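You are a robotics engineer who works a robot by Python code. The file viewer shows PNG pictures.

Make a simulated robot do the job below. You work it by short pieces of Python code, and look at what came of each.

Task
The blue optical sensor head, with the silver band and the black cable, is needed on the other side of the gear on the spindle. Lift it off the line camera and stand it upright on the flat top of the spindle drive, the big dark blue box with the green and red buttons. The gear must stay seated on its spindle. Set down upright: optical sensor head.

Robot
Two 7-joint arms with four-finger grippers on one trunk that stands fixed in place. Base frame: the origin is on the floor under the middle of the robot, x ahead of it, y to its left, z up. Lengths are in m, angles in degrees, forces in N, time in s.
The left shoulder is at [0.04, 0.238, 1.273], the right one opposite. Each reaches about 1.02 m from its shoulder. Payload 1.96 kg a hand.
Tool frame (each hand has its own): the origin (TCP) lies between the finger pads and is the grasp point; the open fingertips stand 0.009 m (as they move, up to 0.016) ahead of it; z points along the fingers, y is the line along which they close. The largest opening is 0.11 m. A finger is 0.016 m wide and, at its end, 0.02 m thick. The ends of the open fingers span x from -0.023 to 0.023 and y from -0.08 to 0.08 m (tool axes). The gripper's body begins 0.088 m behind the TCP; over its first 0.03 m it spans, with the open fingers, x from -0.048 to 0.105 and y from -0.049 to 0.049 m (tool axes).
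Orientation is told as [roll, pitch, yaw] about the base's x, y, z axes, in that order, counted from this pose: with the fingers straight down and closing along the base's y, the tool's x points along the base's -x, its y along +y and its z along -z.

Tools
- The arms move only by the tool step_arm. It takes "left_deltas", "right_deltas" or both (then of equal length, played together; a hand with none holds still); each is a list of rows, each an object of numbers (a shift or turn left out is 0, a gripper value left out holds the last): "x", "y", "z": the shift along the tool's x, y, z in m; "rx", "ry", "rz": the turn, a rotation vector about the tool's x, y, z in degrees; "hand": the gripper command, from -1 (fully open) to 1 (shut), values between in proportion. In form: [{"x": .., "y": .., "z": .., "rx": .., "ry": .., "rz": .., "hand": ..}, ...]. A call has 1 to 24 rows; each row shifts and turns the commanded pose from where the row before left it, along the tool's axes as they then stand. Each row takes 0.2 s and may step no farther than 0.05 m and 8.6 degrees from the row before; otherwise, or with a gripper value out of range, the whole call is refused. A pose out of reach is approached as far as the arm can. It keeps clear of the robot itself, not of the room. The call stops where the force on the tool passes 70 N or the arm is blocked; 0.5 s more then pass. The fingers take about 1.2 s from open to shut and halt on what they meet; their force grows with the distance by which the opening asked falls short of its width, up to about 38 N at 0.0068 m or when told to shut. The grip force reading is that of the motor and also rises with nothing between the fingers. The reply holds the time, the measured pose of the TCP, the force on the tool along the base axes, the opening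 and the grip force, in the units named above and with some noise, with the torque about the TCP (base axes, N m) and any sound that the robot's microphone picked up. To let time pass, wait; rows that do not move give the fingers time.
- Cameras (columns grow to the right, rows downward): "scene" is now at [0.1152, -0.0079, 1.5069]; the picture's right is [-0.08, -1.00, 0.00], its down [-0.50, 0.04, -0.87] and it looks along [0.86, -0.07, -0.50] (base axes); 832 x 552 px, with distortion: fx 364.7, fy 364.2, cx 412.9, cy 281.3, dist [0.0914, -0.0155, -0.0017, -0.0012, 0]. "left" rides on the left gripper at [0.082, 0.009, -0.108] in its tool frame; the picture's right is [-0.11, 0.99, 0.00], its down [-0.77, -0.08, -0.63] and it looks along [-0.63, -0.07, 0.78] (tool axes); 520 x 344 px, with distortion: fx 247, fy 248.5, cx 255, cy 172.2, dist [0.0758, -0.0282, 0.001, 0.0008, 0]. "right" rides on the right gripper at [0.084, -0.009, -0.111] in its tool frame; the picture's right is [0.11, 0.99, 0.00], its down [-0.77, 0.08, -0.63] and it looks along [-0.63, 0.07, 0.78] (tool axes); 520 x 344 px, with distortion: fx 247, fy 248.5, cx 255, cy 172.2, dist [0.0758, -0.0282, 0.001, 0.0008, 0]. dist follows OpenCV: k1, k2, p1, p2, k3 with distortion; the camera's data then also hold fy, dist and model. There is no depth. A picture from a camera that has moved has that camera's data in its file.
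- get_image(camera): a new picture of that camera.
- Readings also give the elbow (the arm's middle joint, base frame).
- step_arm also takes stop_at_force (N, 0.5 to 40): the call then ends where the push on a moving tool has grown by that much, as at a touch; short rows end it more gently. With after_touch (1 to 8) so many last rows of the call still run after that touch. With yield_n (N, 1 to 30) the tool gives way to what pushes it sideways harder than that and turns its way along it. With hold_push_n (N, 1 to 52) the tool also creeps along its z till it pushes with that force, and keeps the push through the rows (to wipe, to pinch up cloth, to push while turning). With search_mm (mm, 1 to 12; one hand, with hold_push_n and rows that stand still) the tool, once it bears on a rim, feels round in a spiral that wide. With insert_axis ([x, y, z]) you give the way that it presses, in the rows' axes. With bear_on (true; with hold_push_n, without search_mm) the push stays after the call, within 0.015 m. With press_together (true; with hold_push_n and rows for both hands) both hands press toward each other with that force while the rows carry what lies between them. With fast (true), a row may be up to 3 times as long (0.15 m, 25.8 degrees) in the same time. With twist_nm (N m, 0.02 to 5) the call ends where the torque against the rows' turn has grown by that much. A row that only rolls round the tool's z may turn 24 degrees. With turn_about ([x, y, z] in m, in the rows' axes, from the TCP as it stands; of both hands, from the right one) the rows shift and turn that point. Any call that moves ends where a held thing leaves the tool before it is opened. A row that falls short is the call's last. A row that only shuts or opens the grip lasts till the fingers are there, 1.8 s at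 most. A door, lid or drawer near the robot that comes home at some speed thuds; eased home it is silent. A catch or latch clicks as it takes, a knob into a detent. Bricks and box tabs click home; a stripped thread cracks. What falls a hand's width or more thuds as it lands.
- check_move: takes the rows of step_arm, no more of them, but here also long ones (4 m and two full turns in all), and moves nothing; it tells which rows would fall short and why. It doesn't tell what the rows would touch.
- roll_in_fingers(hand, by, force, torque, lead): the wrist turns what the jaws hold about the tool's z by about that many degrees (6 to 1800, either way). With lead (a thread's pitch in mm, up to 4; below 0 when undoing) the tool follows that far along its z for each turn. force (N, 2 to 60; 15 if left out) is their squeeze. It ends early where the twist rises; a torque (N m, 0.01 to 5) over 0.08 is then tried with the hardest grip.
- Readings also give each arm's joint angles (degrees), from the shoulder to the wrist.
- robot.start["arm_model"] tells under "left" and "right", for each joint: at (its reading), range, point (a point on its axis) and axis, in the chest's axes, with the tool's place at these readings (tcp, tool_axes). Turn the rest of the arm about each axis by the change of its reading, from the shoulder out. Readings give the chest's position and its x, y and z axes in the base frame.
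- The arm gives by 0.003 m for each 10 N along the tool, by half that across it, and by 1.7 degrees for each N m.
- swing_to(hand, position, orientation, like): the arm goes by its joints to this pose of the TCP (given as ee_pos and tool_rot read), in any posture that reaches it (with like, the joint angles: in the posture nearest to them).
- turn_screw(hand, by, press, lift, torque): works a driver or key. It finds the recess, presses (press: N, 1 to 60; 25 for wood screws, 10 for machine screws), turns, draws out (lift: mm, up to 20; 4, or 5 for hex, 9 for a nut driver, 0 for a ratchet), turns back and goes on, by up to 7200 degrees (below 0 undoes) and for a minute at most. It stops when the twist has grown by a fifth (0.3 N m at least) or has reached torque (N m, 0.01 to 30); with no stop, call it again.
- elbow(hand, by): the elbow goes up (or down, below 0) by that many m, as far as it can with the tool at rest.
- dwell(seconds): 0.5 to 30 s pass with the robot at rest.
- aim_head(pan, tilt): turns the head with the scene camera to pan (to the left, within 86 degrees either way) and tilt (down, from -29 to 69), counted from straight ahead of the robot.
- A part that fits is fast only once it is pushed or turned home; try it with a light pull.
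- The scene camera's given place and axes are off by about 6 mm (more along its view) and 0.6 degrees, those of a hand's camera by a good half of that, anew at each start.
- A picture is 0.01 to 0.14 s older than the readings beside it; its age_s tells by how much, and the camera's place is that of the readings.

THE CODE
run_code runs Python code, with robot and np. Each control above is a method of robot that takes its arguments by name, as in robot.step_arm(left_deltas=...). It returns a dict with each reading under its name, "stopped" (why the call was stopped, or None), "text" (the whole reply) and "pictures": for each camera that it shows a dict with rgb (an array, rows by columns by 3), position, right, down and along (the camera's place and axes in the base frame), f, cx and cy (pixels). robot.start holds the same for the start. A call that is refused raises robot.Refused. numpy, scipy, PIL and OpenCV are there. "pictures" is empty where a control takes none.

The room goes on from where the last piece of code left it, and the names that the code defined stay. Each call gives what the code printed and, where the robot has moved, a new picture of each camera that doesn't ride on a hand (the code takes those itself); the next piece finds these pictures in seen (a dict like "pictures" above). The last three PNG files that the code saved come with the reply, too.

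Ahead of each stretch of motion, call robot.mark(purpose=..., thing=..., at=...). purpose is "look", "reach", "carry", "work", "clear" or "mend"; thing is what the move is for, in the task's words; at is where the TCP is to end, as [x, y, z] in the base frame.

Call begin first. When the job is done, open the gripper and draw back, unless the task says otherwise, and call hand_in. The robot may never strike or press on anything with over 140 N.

Request:
begin()

```text
The code runs in /workdir/runs/start0.
clock: 0.0
left_ee_pos: [0.427, 0.3118, 1.4]
left_tool_rot: [0.1, -0.1, 12.2]
left_contact_force: [0.1, -0.4, 0.3]
left_ft_torque: [0.0, 0.0, 0.04]
left_grip_width: 0.11
left_gripper_force: 0.0
left_joint angles: [135.8, 52.5, -94.7, 106.6, -110.6, 145.1, -165.6]
left_elbow: [0.2484, 0.5688, 1.4856]
right_ee_pos: [0.3507, -0.1002, 1.3707]
right_tool_rot: [0.2, 0.0, 12.0]
right_contact_force: [-0.5, 0.1, 0.3]
right_ft_torque: [0.0, -0.01, -0.03]
right_grip_width: 0.1101
right_gripper_force: 0.2
right_joint angles: [120.2, 29.1, -69.3, 117.8, -97.8, 133.5, -141.6]
right_elbow: [0.3802, -0.4273, 1.4843]
chest position: [0.0009, 0.0005, 1.2729]
chest axes: [[1.0, 0.0, 0.0], [0.0, 1.0, 0.0], [0.0, 0.0, 1.0]]
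head pan, tilt: [-4.7, 30.1]
at 0 s; pictures: scene
```

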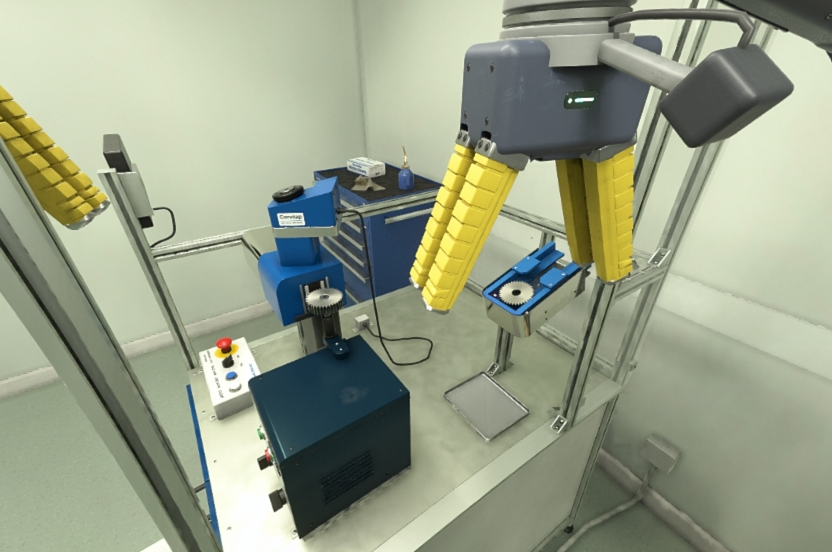

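```python
from PIL import Image
import cv2, json
print(robot.start.keys())
def save(p,name,crop=None,s=1):
    im=Image.fromarray(p['rgb'])
    if crop: im=im.crop(crop)
    if s!=1: im=im.resize((int(im.width*s),int(im.height*s)),Image.LANCZOS)
    im.save(name)
P={}
for c in ['scene','left','right']:
    r=robot.get_image(camera=c)
    P[c]=r['pictures'][c]
    print(c,{k:v for k,v in P[c].items() if k!='rgb'})
save(P['scene'],'s.png',(180,140,480,440),3.5)
save(P['left'],'l.png',None,2)
save(P['right'],'r.png',None,2)
print(robot.start['arm_model'])
```

```text
dict_keys(['stopped', 'text', 'clock', 'left_ee_pos', 'left_tool_rot', 'left_contact_force', 'left_ft_torque', 'left_grip_width', 'left_gripper_force', 'left_joint angles', 'left_elbow', 'right_ee_pos', 'right_tool_rot', 'right_contact_force', 'right_ft_torque', 'right_grip_width', 'right_gripper_force', 'right_joint angles', 'right_elbow', 'chest position', 'chest axes', 'head pan, tilt', 'pictures', 'arm_model'])
scene {'position': array([ 0.1152, -0.0079,  1.5069]), 'right': array([-0.0824, -0.9966,  0.    ]), 'down': array([-0.4993,  0.0413, -0.8654]), 'along': array([ 0.8625, -0.0713, -0.501 ]), 'f': 364.7, 'cx': 412.9, 'cy': 281.3, 'fy': 364.2, 'dist': array([ 0.0914, -0.0155, -0.0017, -0.0012,  0.    ]), 'model': 'radial', 'age_s': 0.029}
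left {'position': array([0.3435, 0.3025, 1.5079]), 'right': array([-1.052e-01,  9.944e-01, -4.000e-04]), 'down': array([0.7725, 0.0821, 0.6297]), 'along': array([ 0.6262,  0.0659, -0.7768]), 'f': 247.0, 'cx': 255.0, 'cy': 172.2, 'fy': 248.5, 'dist': array([ 0.0758, -0.0282,  0.001 ,  0.0008,  0.    ]), 'model': 'radial', 'age_s': 0.02}
right {'position': array([ 0.2711, -0.1283,  1.4826]), 'right': array([-0.3102,  0.9507,  0.0032]), 'down': array([0.7387, 0.239 , 0.6302]), 'along': array([ 0.5983,  0.1978, -0.7765]), 'f': 247.0, 'cx': 255.0, 'cy': 172.2, 'fy': 248.5, 'dist': array([ 0.0758, -0.0282,  0.001 ,  0.0008,  0.    ]), 'model': 'radial', 'age_s': 0.033}
{'left': {'at': [135.82, 52.53, -94.65, 106.57, -110.58, 145.12, -165.59], 'range': [[-66.0, 170.0], [-23.0, 147.0], [-147.0, 147.0], [2.0, 144.0], [-164.0, 164.0], [-164.0, 164.0], [-172.0, 172.0]], 'point': [[0.04, 0.1611, 0.0], [0.04, 0.2383, 0.0], [0.0963, 0.3437, 0.0579], [0.2478, 0.5695, 0.2099], [0.3179, 0.5002, 0.2687], [0.4261, 0.3116, 0.354], [0.4261, 0.3116, 0.299]], 'axis': [[0.0, -1.0, 0.0], [-0.7172, 0.0, 0.6969], [-0.4239, -0.7937, -0.4362], [0.6699, 0.0494, -0.7408], [-0.4633, 0.8075, -0.3651], [0.0347, 0.8654, 0.4999], [0.0001, 0.0003, 1.0]], 'slides': [False, False, False, False, False, False, False], 'tcp': [0.4261, 0.3115, 0.1262], 'tool_axes': [[-0.9777, -0.2099, 0.0001], [-0.2099, 0.9777, -0.0002], [-0.0001, -0.0003, -1.0]]}, 'right': {'at': [120.16, 29.06, -69.25, 117.76, -97.84, 133.5, -141.64], 'range': [[-66.0, 170.0], [-23.0, 147.0], [-147.0, 147.0], [2.0, 144.0], [-164.0, 164.0], [-164.0, 164.0], [-172.0, 172.0]], 'point': [[0.04, -0.1611, 0.0], [0.04, -0.2383, 0.0], [0.1403, -0.3028, 0.0583], [0.3815, -0.4262, 0.212], [0.3892, -0.3235, 0.2626], [0.3514, -0.1017, 0.3253], [0.3513, -0.1016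, 0.2703]], 'axis': [[0.0, -1.0, 0.0], [0.5024, 0.0, -0.8646], [0.7557, -0.4858, 0.4392], [-0.6186, -0.3096, 0.7221], [-0.1619, 0.9496, 0.2685], [-0.6674, 0.5538, -0.4979], [-0.0014, 0.0024, -1.0]], 'slides': [False, False, False, False, False, False, False], 'tcp': [0.3511, -0.1012, 0.0975], 'tool_axes': [[-0.9782, -0.2077, 0.0008], [-0.2077, 0.9782, 0.0026], [-0.0014, 0.0024, -1.0]]}}
at 0 s; pictures: s.png, l.png, r.png
```

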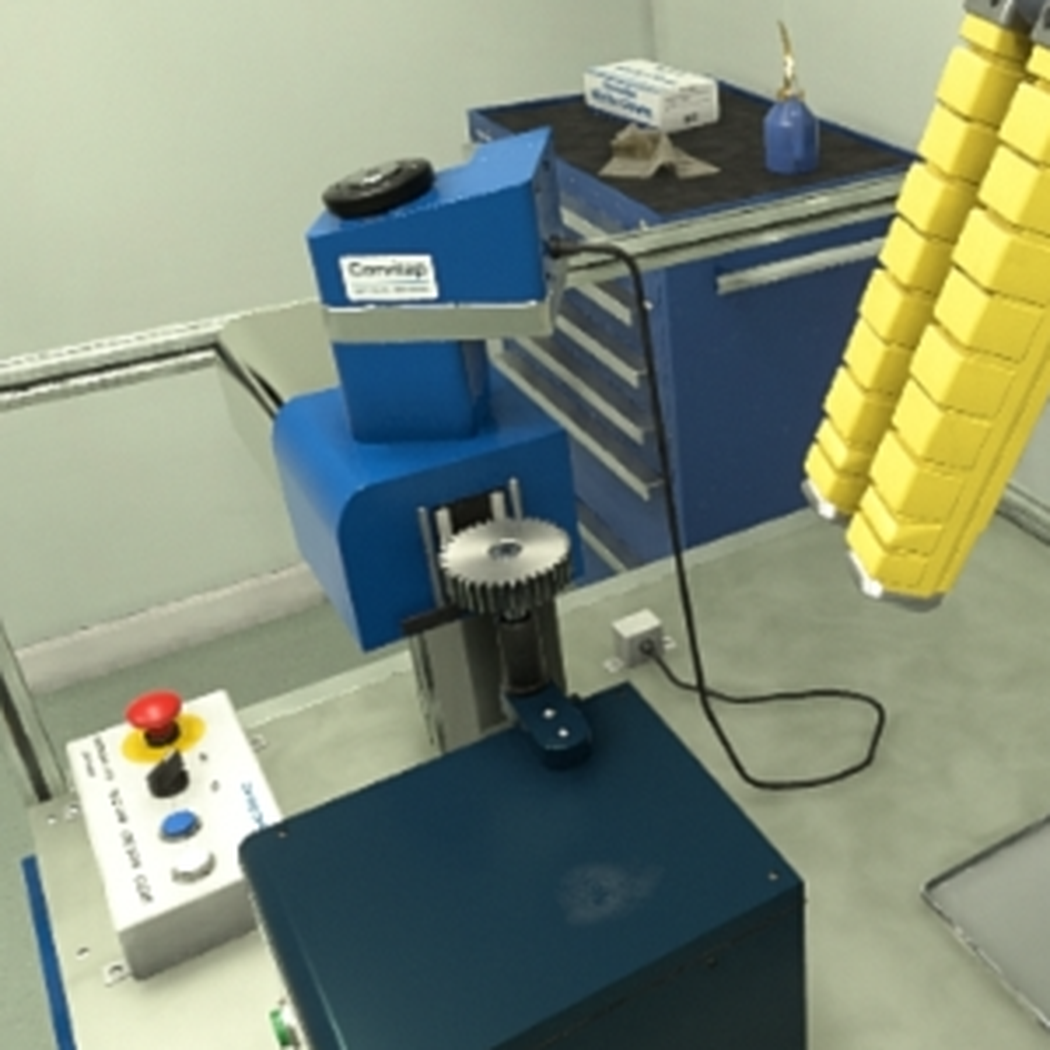

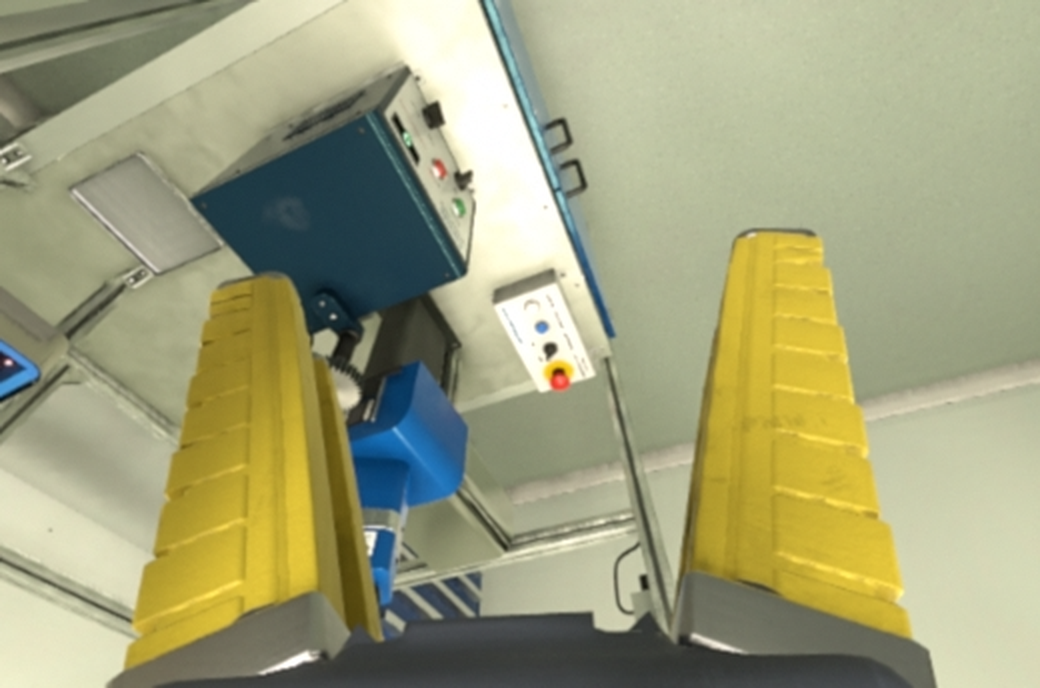

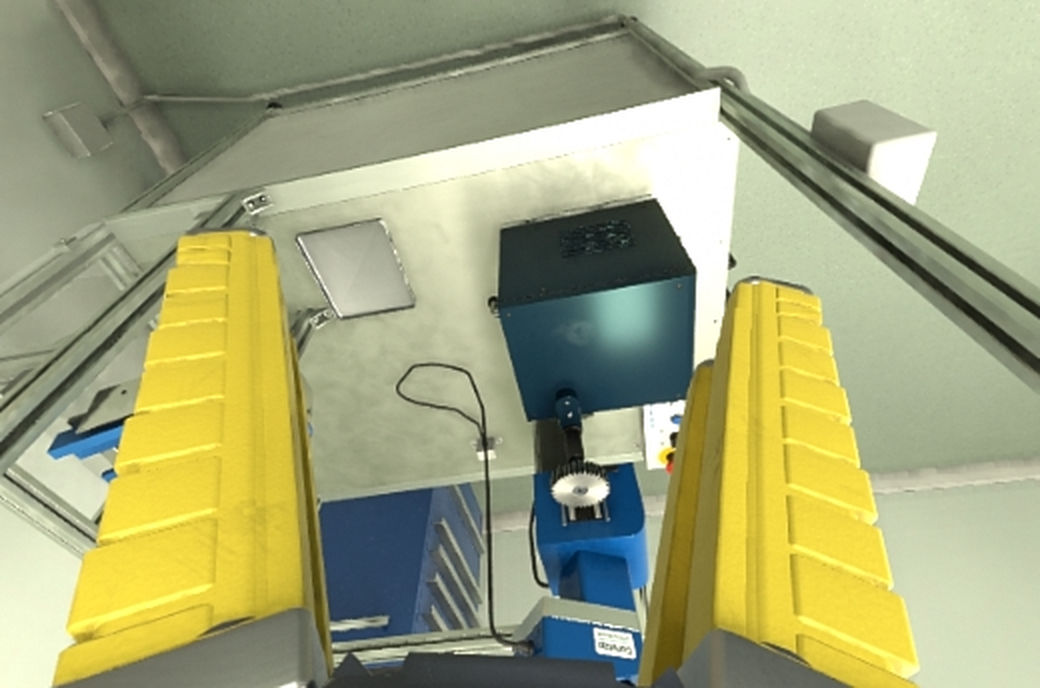

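```python
def K(p): return np.array([[p['f'],0,p['cx']],[0,p['fy'],p['cy']],[0,0,1.]])
def Rm(p): return np.array([p['right'],p['down'],p['along']])
def ray(p,u,v):
    x=cv2.undistortPointsIter(np.array([[[u,v]]],float),K(p),np.array(p['dist']),None,None,(3,50,1e-9))[0,0]
    d=Rm(p).T@np.array([x[0],x[1],1.]); return np.array(p['position']),d/np.linalg.norm(d)
def proj(p,X):
    X=np.atleast_2d(np.array(X,float)); c=(X-p['position'])@Rm(p).T
    return cv2.projectPoints(c,np.zeros(3),np.zeros(3),K(p),np.array(p['dist']))[0][:,0]
def tri(*obs):
    A=np.zeros((3,3));b=np.zeros(3)
    for p,u,v in obs:
        o,d=ray(p,u,v);M=np.eye(3)-np.outer(d,d);A+=M;b+=M@o
    X=np.linalg.solve(A,b)
    return X.round(4),[ (proj(p,X)[0]-[u,v]).round(1).tolist() for p,u,v in obs]
def onz(p,u,v,z):
    o,d=ray(p,u,v);return o+d*(z-o[2])/d[2]
from PIL import ImageDraw
def zoom(p,name,crop,s,step=10,pts=None,gamma=1.0):
    a=p['rgb']
    if gamma!=1: a=(255*(a/255.)**gamma).astype(np.uint8)
    im=Image.fromarray(a).crop(crop); im=im.resize((int(im.width*s),int(im.height*s)),Image.BICUBIC)
    d=ImageDraw.Draw(im)
    for u in range((crop[0]//step+1)*step,crop[2],step):
        x=(u+.5-crop[0])*s; d.line([x,0,x,8],fill='red'); d.text((x+2,8),str(u),fill='red')
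        for v in range((crop[1]//step+1)*step,crop[3],step):
            y=(v+.5-crop[1])*s; d.ellipse([x-1,y-1,x+1,y+1],fill='red')
    for v in range((crop[1]//step+1)*step,crop[3],step):
        y=(v+.5-crop[1])*s; d.line([0,y,8,y],fill='red'); d.text((10,y-5),str(v),fill='red')
    if pts is not None:
        for u,v in pts:
            x=(u+.5-crop[0])*s;y=(v+.5-crop[1])*s; d.ellipse([x-3,y-3,x+3,y+3],outline='magenta')
    im.save(name)
zoom(P['scene'],'s.png',(250,165,380,325),7)
zoom(P['right'],'r.png',(230,210,350,344),8)
zoom(P['left'],'l.png',(140,170,260,320),7)
```

```text
at 0 s; pictures: s.png, r.png, l.png
```

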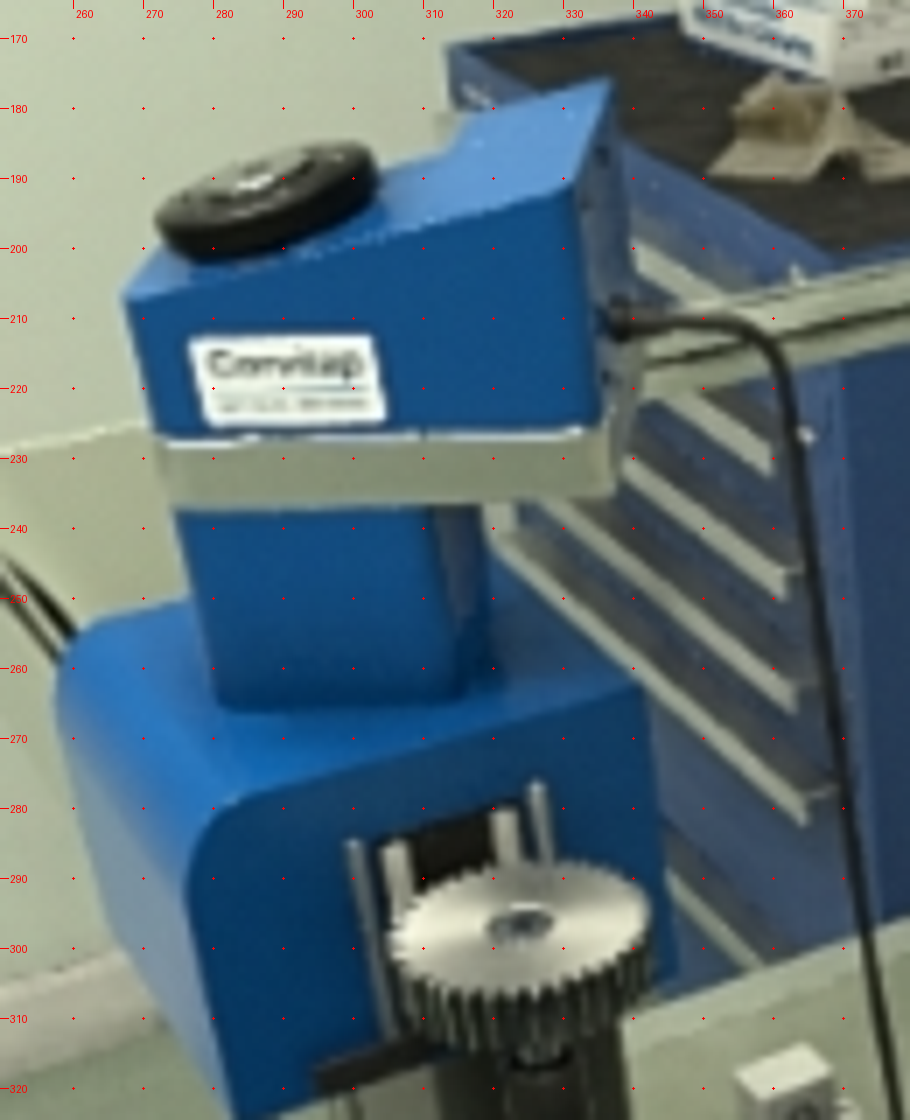

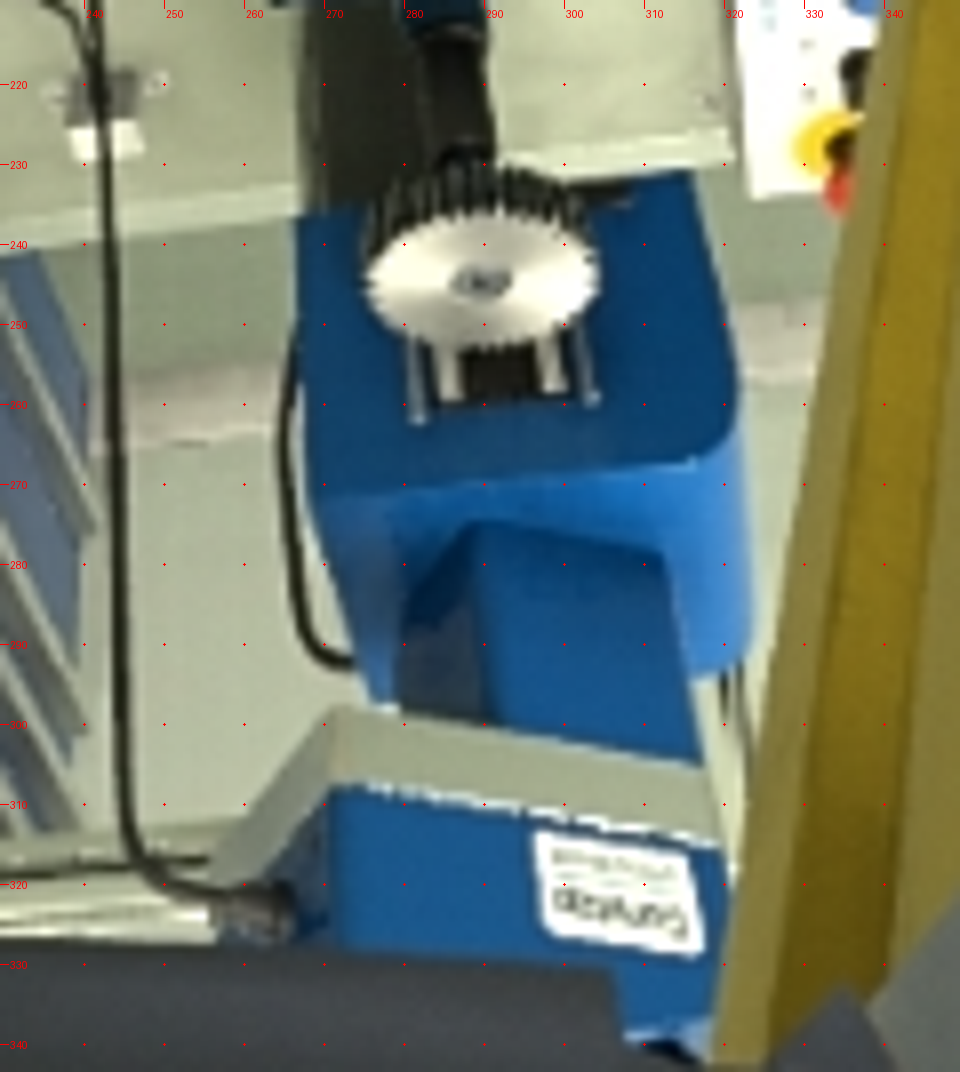

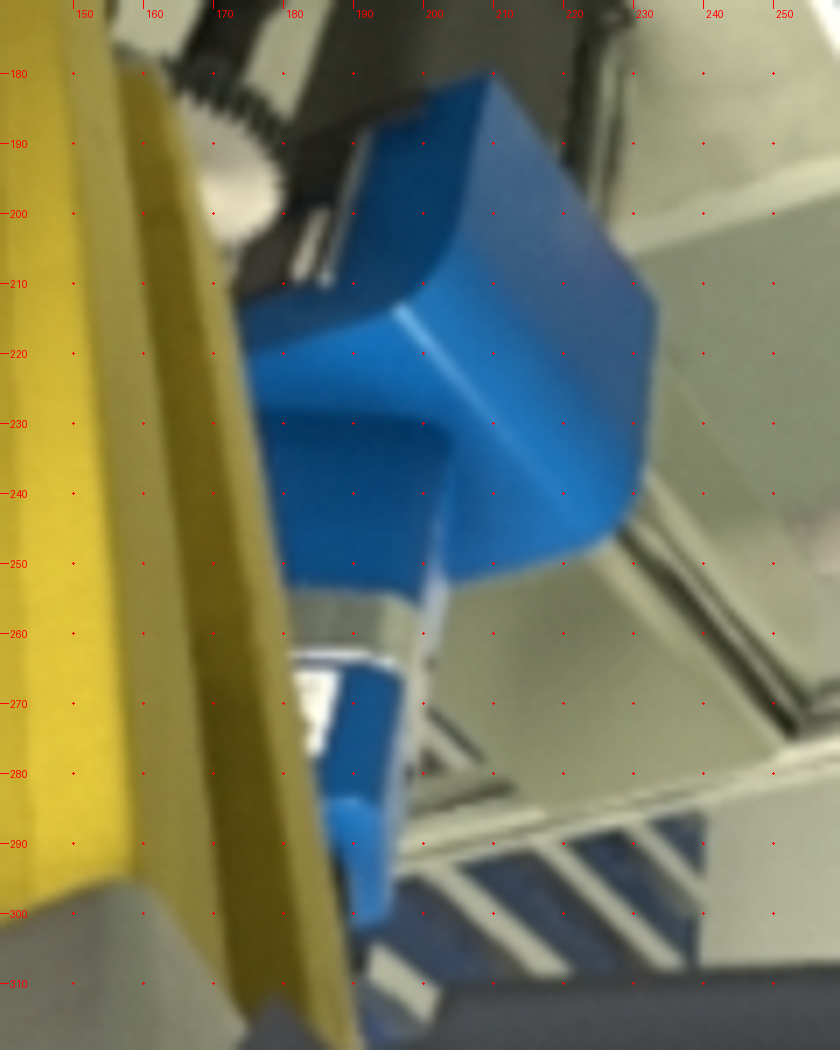

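```python
S,L,R_=P['scene'],P['left'],P['right']
print('gear',tri((S,324,296.5),(R_,289.7,244.7)))
print('label TL',tri((S,276.5,213),(R_,317.5,329),(L,185.5,277.5)))
print('label BL',tri((S,279,225.3),(R_,315,316.5),(L,188,265.5)))
print('label TR',tri((S,302.5,212.5),(R_,297.5,326.3)))
print('label BR',tri((S,304.7,224.7),(R_,296,313.3)))
print('foot BL',tri((S,280.5,266),(R_,312.5,278.5),(L,203,230.5)))
print('foot BR',tri((S,315.5,265),(R_,288.5,274.5)))
print('band bottom R',tri((S,336.5,235.5),(R_,271,297.5)))
print('band top R',tri((S,335,226),(R_,271,307.5)))
print('band top L',tri((S,272,227.5),(L,196,264)))
print('top L',tri((S,267.5,207),(L,192,283.5)))
print('cam top R',tri((S,341,262),(R_,268.5,272)))
print('cam bot L',tri((S,283,325.5),(R_,316,231),(L,209.5,180)))
print('gland',tri((S,337.5,210),(R_,263,323.5)))
zoom(P['scene'],'s.png',(230,300,450,550),4,gamma=.7)
zoom(P['right'],'r.png',(180,80,380,240),5,gamma=.7)
zoom(P['left'],'l.png',(80,20,260,200),5,gamma=.7)
```

```text
gear (array([0.7458, 0.1181, 1.1149]), [[-0.2, -0.4], [-0.1, -0.4]])
label TL (array([0.845 , 0.2102, 1.2504]), [[-2.3, 1.7], [-0.8, -1.5], [-1.9, 3.2]])
label BL (array([0.8445, 0.2098, 1.2247]), [[-2.1, 1.6], [-0.7, -1.4], [-1.8, 2.9]])
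label TR (array([0.8223, 0.15  , 1.2623]), [[-0.1, -0.2], [-0.0, -0.3]])
label BR (array([0.8198, 0.1492, 1.2379]), [[-0.0, -0.1], [-0.0, -0.2]])
foot BL (array([0.848 , 0.2253, 1.1296]), [[-2.1, 1.6], [-0.6, -0.6], [-1.4, 1.8]])
foot BR (array([0.8164, 0.1401, 1.1502]), [[-0.2, -0.5], [-0.1, -0.5]])
band bottom R (array([0.8183, 0.0898, 1.2136]), [[0.0, 0.0], [0.0, -0.0]])
band top R (array([0.8264, 0.0917, 1.2311]), [[-0.0, -0.1], [-0.0, -0.1]])
band top L (array([0.8533, 0.2251, 1.2146]), [[-0.8, 2.5], [-1.3, 2.6]])
top L (array([0.8535, 0.2251, 1.2574]), [[-0.8, 2.9], [-1.5, 3.2]])
cam top R (array([0.8189, 0.0871, 1.1528]), [[-0.0, -0.0], [-0.0, -0.0]])
cam bot L (array([0.7797, 0.2253, 1.0209]), [[-2.8, 1.1], [-0.8, -0.9], [-1.4, 1.5]])
gland (array([0.8759, 0.0893, 1.2466]), [[0.1, 0.3], [0.0, 0.3]])
at 0 s; pictures: s.png, r.png, l.png
```

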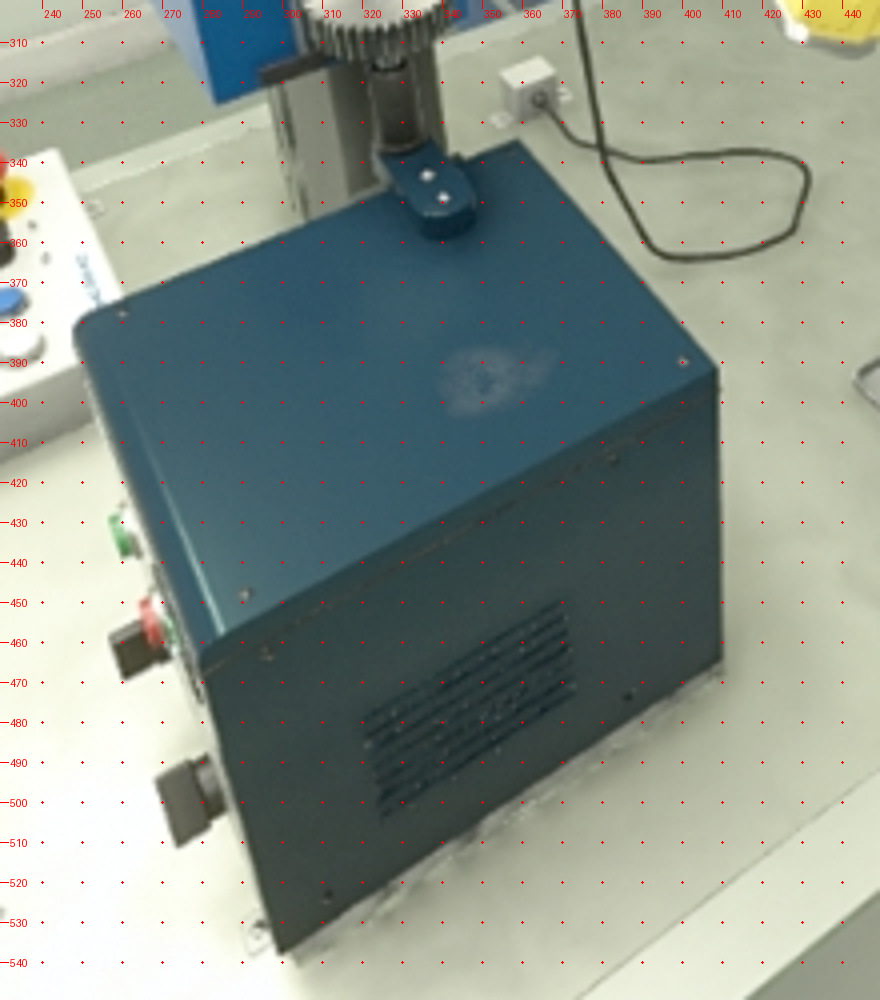

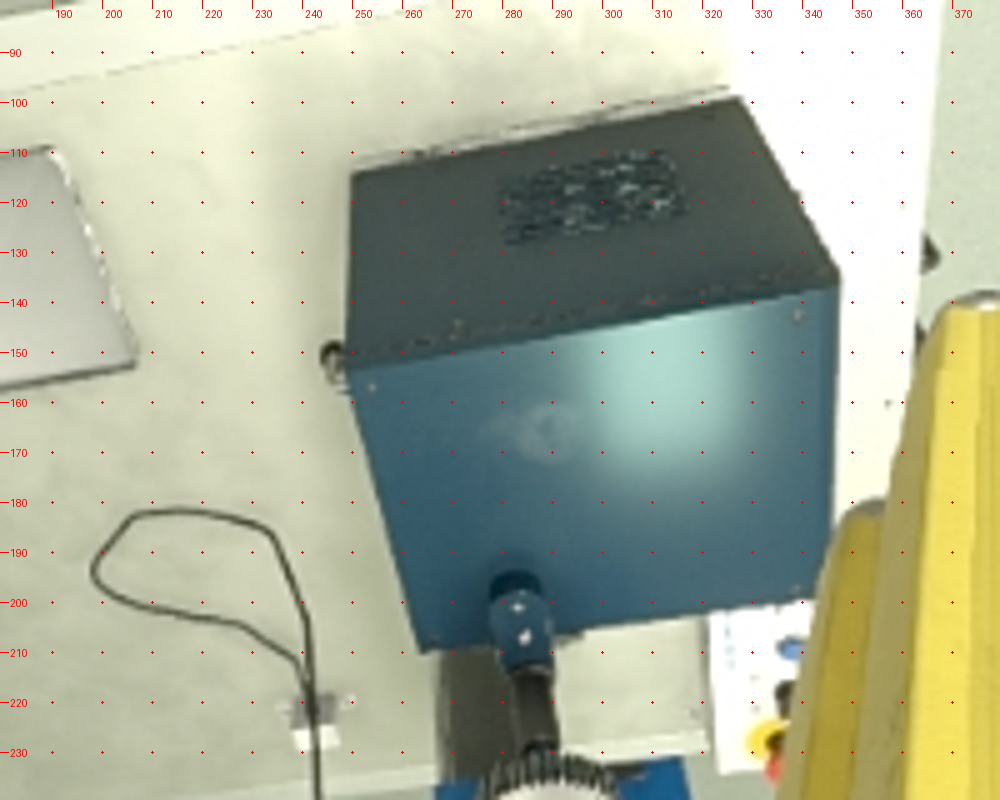

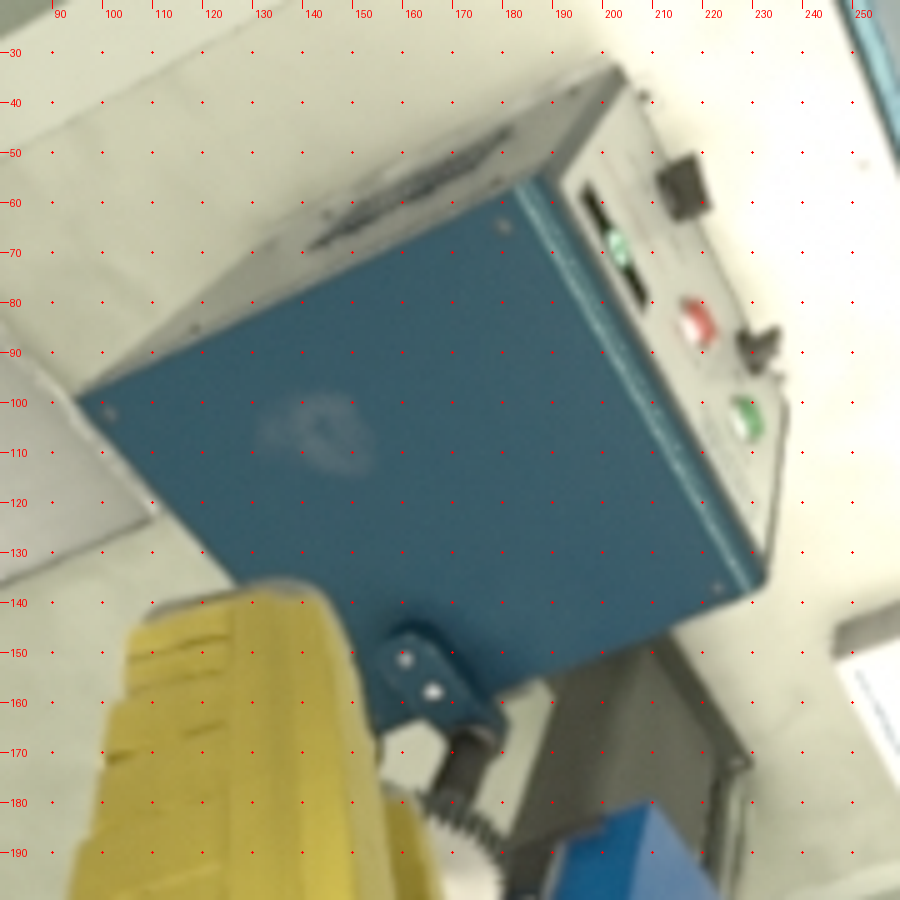

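```python
from scipy.optimize import least_squares
from scipy.spatial.transform import Rotation as Rot
cams={'S':S,'L':L,'R':R_}
obs={
'gear':[('S',324,296.5),('R',289.7,244.7)],
'labTL':[('S',276.5,213),('R',317.5,329),('L',185.5,277.5)],
'labBL':[('S',279,225.3),('R',315,316.5),('L',188,265.5)],
'labTR':[('S',302.5,212.5),('R',297.5,326.3)],
'labBR':[('S',304.7,224.7),('R',296,313.3)],
'footBL':[('S',280.5,266),('R',312.5,278.5),('L',202,230)],
'footBR':[('S',315.5,265),('R',288.5,274.5)],
'bandBR':[('S',336.5,235.5),('R',271,297.5)],
'bandTR':[('S',335,226),('R',271,307.5)],
'bandTL':[('S',272,227.5),('L',195,264)],
'topL':[('S',267.5,207),('L',191.5,283.5)],
'camTR':[('S',341,262),('R',268.5,272)],
'camBL':[('S',283,325.5),('R',316,231),('L',209.5,180)],
'gland':[('S',337.5,210),('R',263,323.5)],
'scr1':[('S',290.7,448),('R',339.2,142.3),('L',180.3,64.6)],
'scr2':[('S',400,389.7),('R',254,156.8),('L',101.5,102)],
'scr3':[('S',260,377.7),('R',338.7,197.7),('L',223,137)],
'br1':[('S',340.3,348.7),('R',283,201),('L',160.6,151.4)],
'br2':[('S',336.2,343.1),('R',284.5,206.7),('L',166.1,157.8)],
'boxNR':[('S',409,391.5),('R',249,153.3),('L',94.7,99.3)],
'boxFR':[('S',359.5,334.5),('R',263.5,210.3)],
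'boxBL':[('S',299,538.5),('R',327.5,98.7),('L',203,32.5)],
'boxBR':[('S',410,465),('R',250,114.3)],
'rodL':[('S',300,285),('R',303.4,259.3),('L',186,209.7)],
'rodR':[('S',326.2,276.8),('R',281.8,261.5)],
'estop':[('S',224,343),('L',279.5,190.3)],
'sock':[('S',364.5,324),('R',242,221.5)],
}
def adj(p,e):
    q=dict(p);M=Rot.from_rotvec(e[3:]).as_matrix()
    Rc=Rm(p).T # cam->base
    Rn=Rc@M
    q['position']=np.array(p['position'])+Rc@e[:3]
    q['right'],q['down'],q['along']=Rn.T
    return q
def bundle(cams,obs,grp):
    names=list(obs); G=sorted(set(grp.values()))
    X0=np.array([tri(*[(cams[c],u,v) for c,u,v in obs[n]])[0] for n in names])
    def un(x):
        E={g:x[6*i:6*i+6] for i,g in enumerate(G)}
        return E,x[6*len(G):].reshape(-1,3)
    def f(x):
        E,X=un(x);C={c:adj(cams[c],E[grp[c]]) for c in cams};r=[]
        for n,Xi in zip(names,X):
            for c,u,v in obs[n]: r+=list((proj(C[c],Xi)[0]-[u,v])/0.5)
        for g in G:
            k=1 if g=='S' else .55
            r+=list(E[g][:3]/(np.array([.004,.004,.006])*k))+list(E[g][3:]/(np.radians(.4)*k))
        return np.array(r)
    s=least_squares(f,np.r_[np.zeros(6*len(G)),X0.ravel()],loss='soft_l1',f_scale=2)
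    E,X=un(s.x);C={c:adj(cams[c],E[grp[c]]) for c in cams}
    for g in G: print(g,E[g][:3].round(4),np.degrees(E[g][3:]).round(2))
    for n,Xi in zip(names,X): print(n,Xi.round(4),[ (proj(C[c],Xi)[0]-[u,v]).round(1).tolist() for c,u,v in obs[n]])
    return E,C,dict(zip(names,X))
E,C,X=bundle(cams,obs,{'S':'S','L':'L','R':'R'})
```

```text
L [-0.0005  0.0018 -0.0049] [-0.06 -0.08 -0.08]
R [-0.0005 -0.0011  0.0023] [ 0.13 -0.08 -0.11]
S [-0.0037  0.0033  0.0022] [-0.21 -0.19  0.32]
gear [0.769  0.1292 1.0939] [[-0.0, -0.0], [-0.0, -0.1]]
labTL [0.8453 0.2111 1.2487] [[-0.1, 0.0], [-0.1, -0.1], [-0.1, 0.1]]
labBL [0.8448 0.2107 1.223 ] [[0.1, -0.0], [0.1, -0.1], [0.0, 0.1]]
labTR [0.8442 0.1604 1.2496] [[-0.1, -0.3], [-0.0, -0.3]]
labBR [0.8427 0.1599 1.2238] [[-0.0, -0.1], [-0.0, -0.1]]
footBL [0.8445 0.2245 1.1297] [[0.6, 0.1], [0.4, 0.4], [0.2, -0.2]]
footBR [0.842  0.1518 1.131 ] [[-0.1, -0.2], [-0.1, -0.3]]
bandBR [0.8441 0.0993 1.197 ] [[0.0, 0.0], [0.0, 0.0]]
bandTR [0.852  0.1011 1.2155] [[-0.0, -0.1], [-0.0, -0.1]]
bandTL [0.843  0.2248 1.2195] [[0.0, -0.1], [0.0, -0.1]]
topL [0.8453 0.2256 1.2607] [[-0.1, 0.3], [-0.1, 0.3]]
camTR [0.8467 0.0971 1.1326] [[0.0, 0.1], [0.0, 0.1]]
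camBL [0.7801 0.2264 1.0184] [[0.0, -0.2], [-0.0, -0.1], [0.1, -0.1]]
gland [0.9036 0.0986 1.2316] [[0.0, 0.2], [0.0, 0.2]]
scr1 [0.5134 0.1629 0.9706] [[-0.1, 0.1], [-0.1, 0.1], [-0.1, 0.1]]
scr2 [ 0.6149 -0.0178  0.9726] [[0.2, 0.1], [0.3, 0.0], [-0.0, 0.2]]
scr3 [0.6745 0.2543 0.9725] [[-0.1, -0.1], [0.0, -0.3], [-0.1, 0.2]]
br1 [0.7208 0.1016 0.9923] [[0.3, 0.1], [0.2, 0.3], [0.1, -0.1]]
br2 [0.7392 0.1126 0.9931] [[-0.1, 0.1], [-0.1, 0.1], [-0.1, -0.0]]
boxNR [ 0.6121 -0.0335  0.9687] [[-0.4, 0.4], [-0.3, 0.1], [-0.3, 0.2]]
boxFR [0.7888 0.0672 0.9745] [[-0.2, -0.3], [-0.1, -0.5]]
boxBL [0.4929 0.1762 0.7512] [[0.3, -0.1], [0.1, 0.3], [0.3, -0.4]]
boxBR [ 0.6132 -0.0338  0.7475] [[-0.2, -0.2], [-0.2, -0.3]]
rodL [0.8051 0.1824 1.1035] [[-0.1, -0.2], [-0.2, 0.0], [0.0, -0.2]]
rodR [0.8296 0.1303 1.1064] [[0.0, 0.1], [0.0, 0.1]]
estop [0.9732 0.4599 0.8285] [[-0.1, 0.1], [-0.1, 0.2]]
sock [1.0809 0.0781 0.7849] [[0.1, 0.1], [0.1, 0.2]]
at 0 s; pictures: none, as the robot has not moved
```

```python
Sc,Lc,Rc=C['S'],C['L'],C['R']
def onp(p,u,v,p0,n):
    o,d=ray(p,u,v);n=np.array(n,float);return (o+d*((np.array(p0)-o)@n)/(d@n)).round(4)
a=onp(Sc,331,191,[.844,0,0],[1,0,0]);b=onp(Sc,268,207.5,[.844,0,0],[1,0,0]);print(a,b)
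n=np.cross(a-b,[1,0,0])
for uv in [(337,175.5),(316.5,181),(315,186.5),(303,189),(272,199),(287,197)]: print(uv,onp(Sc,*uv,a,n))
print('L')
for uv in [(194,301),(190,302),(192,283.5),(186,284)]: print(uv,onp(Lc,*uv,a,n))
for uv in [(203,231),(203.5,251),(177,228)]: print(uv,onz(Lc,*uv,1.131))
print('R')
for uv in [(271,297.5),(256,317),(317,305.5)]: print(uv,onz(Rc,*uv,1.198))
for uv in [(288.5,274.5),(280,285),(312.5,278.5)]: print(uv,onz(Rc,*uv,1.131))
for uv in [(315.5,265),(319.5,256),(280.5,266)]: print(uv,onz(Sc,*uv,1.131))
for uv in [(336.5,235.5),(341.5,217)]: print(uv,onz(Sc,*uv,1.198))
# average several frames for less grain
def avg(c,n=8):
    ps=[robot.get_image(camera=c)['pictures'][c] for i in range(n)]
    q=dict(ps[-1]);q['rgb']=np.mean([p['rgb'].astype(float) for p in ps],0).round().astype(np.uint8);return q
Sa=avg('scene',4)
zoom(Sa,'s.png',(260,168,360,275),10,gamma=.75)
save(Sa,'s2.png',None,2)
```

```text
[0.844  0.0989 1.2914] [0.844  0.2242 1.2608]
(337, 175.5) [0.9614 0.0979 1.2917]
(316.5, 181) [0.9613 0.1444 1.2803]
(315, 186.5) [0.9145 0.141  1.2811]
(303, 189) [0.9204 0.1679 1.2746]
(272, 199) [0.9037 0.231  1.2591]
(287, 197) [0.8878 0.1957 1.2678]
L
(194, 301) [0.9209 0.2276 1.26  ]
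(190, 302) [0.9217 0.2194 1.262 ]
(192, 283.5) [0.8453 0.2267 1.2602]
(186, 284) [0.8429 0.2156 1.2629]
(203, 231) [0.84712666 0.22651104 1.131     ]
(203.5, 251) [0.93067629 0.2260949  1.131     ]
(177, 228) [0.84160687 0.16490255 1.131     ]
R
(271, 297.5) [0.84187497 0.0984083  1.198     ]
(256, 317) [0.95475006 0.0976109  1.198     ]
(317, 305.5) [0.84292301 0.22050283 1.198     ]
(288.5, 274.5) [0.84318933 0.15245091 1.131     ]
(280, 285) [0.9013531  0.15109438 1.131     ]
(312.5, 278.5) [0.84064122 0.22130458 1.131     ]
(315.5, 265) [0.840879   0.15143671 1.131     ]
(319.5, 256) [0.88505714 0.14882044 1.131     ]
(280.5, 266) [0.84266191 0.22506963 1.131     ]
(336.5, 235.5) [0.84200888 0.09901606 1.198     ]
(341.5, 217) [0.95241838 0.09772743 1.198     ]
at 0 s; pictures: s.png, s2.png
```

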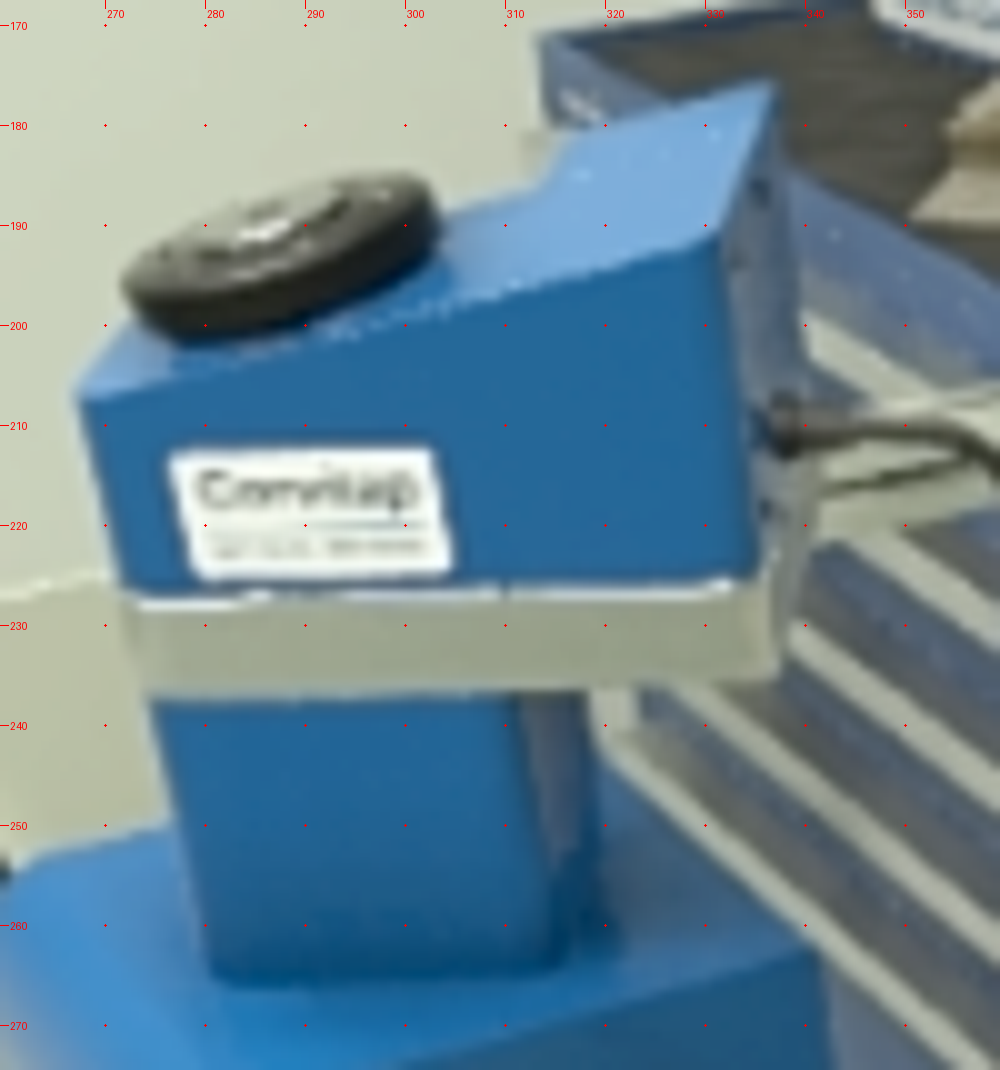

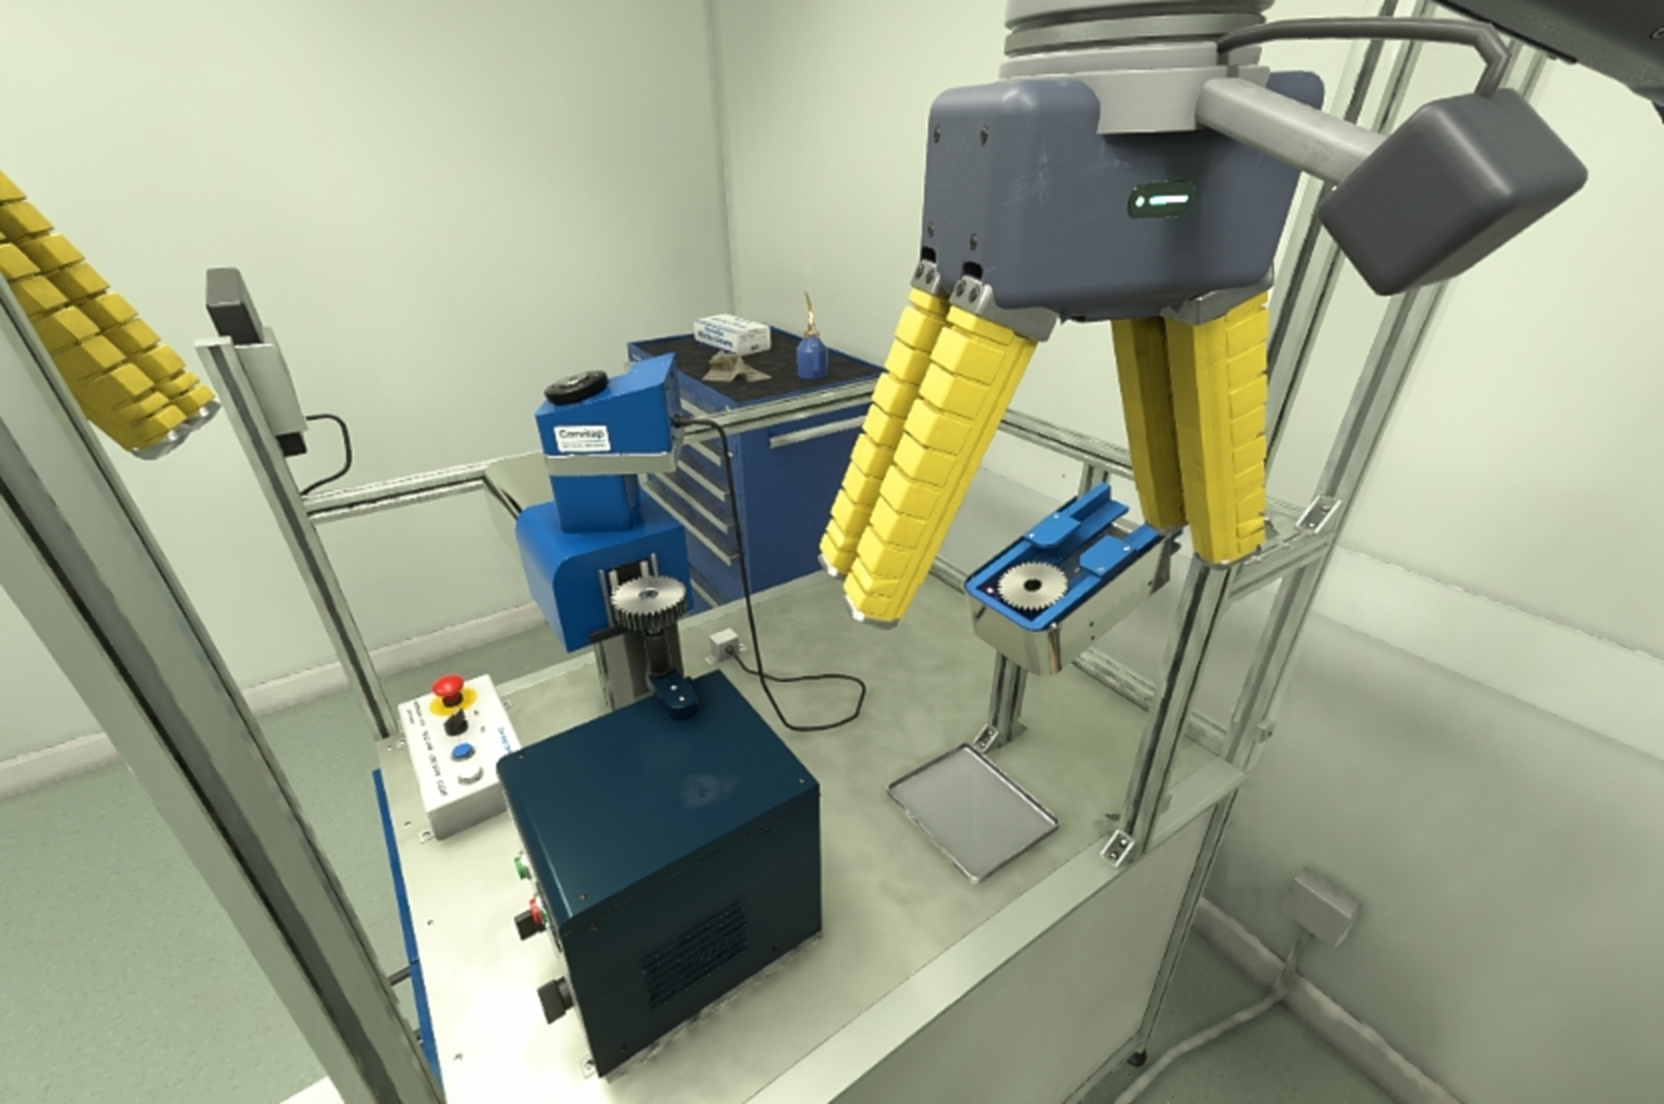

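```python
R0=np.diag([-1.,1,-1])
def rpy2R(r): return Rot.from_euler('xyz',r,degrees=True).as_matrix()@R0
def R2rpy(M): return Rot.from_matrix(M@R0.T).as_euler('xyz',degrees=True)
st=robot.start
pr=np.array(st['right_ee_pos']);Rr=rpy2R(st['right_tool_rot'])
pl=np.array(st['left_ee_pos']);Rl=rpy2R(st['left_tool_rot'])
def intool(p,u,v,x,pp,RR):
    return (RR.T@(onp(p,u,v,pp+RR[:,0]*x,RR[:,0])-pp)).round(4)
for uv in [(136,118),(90,118),(143,200),(152,303),(30,330),(369,142),(409,146),(358,314),(457,335)]:
    print(uv,intool(R_,*uv,.023,pr,Rr))
print('scene')
for uv in [(448,312),(430,308),(517,170),(490,158),(598,281),(632,275),(596,163),(634,147),(528,158),(590,162)]:
    print(uv,intool(Sc,*uv,.023,pr,Rr))
zoom(Sa,'s.png',(395,20,680,330),3.5,step=20)
Ra=avg('right',2);La=avg('left',2)
zoom(Ra,'r.png',(0,0,520,344),3,step=20)
zoom(La,'l.png',(0,0,520,344),3,step=20)
```

```text
(136, 118) [ 0.023  -0.0607 -0.0035]
(90, 118) [ 0.023  -0.0789 -0.0079]
(143, 200) [ 0.023  -0.0401 -0.0553]
(152, 303) [ 0.023  -0.0274 -0.086 ]
(30, 330) [ 0.023  -0.0489 -0.0917]
(369, 142) [ 0.023   0.053  -0.0054]
(409, 146) [ 0.023   0.0728 -0.006 ]
(358, 314) [ 0.023   0.0203 -0.0862]
(457, 335) [ 0.023   0.0422 -0.0892]
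scene
(448, 312) [0.023  0.0628 0.01  ]
(430, 308) [0.023  0.0758 0.0042]
(517, 170) [ 0.023   0.0257 -0.0805]
(490, 158) [ 0.0231  0.0433 -0.0883]
(598, 281) [ 0.023  -0.0542  0.0059]
(632, 275) [ 0.023  -0.0834  0.0057]
(596, 163) [ 0.023  -0.0263 -0.0799]
(634, 147) [ 0.023  -0.05   -0.0869]
(528, 158) [ 0.023   0.0199 -0.0865]
(590, 162) [ 0.023  -0.0219 -0.0809]
at 0 s; pictures: s.png, r.png, l.png
```

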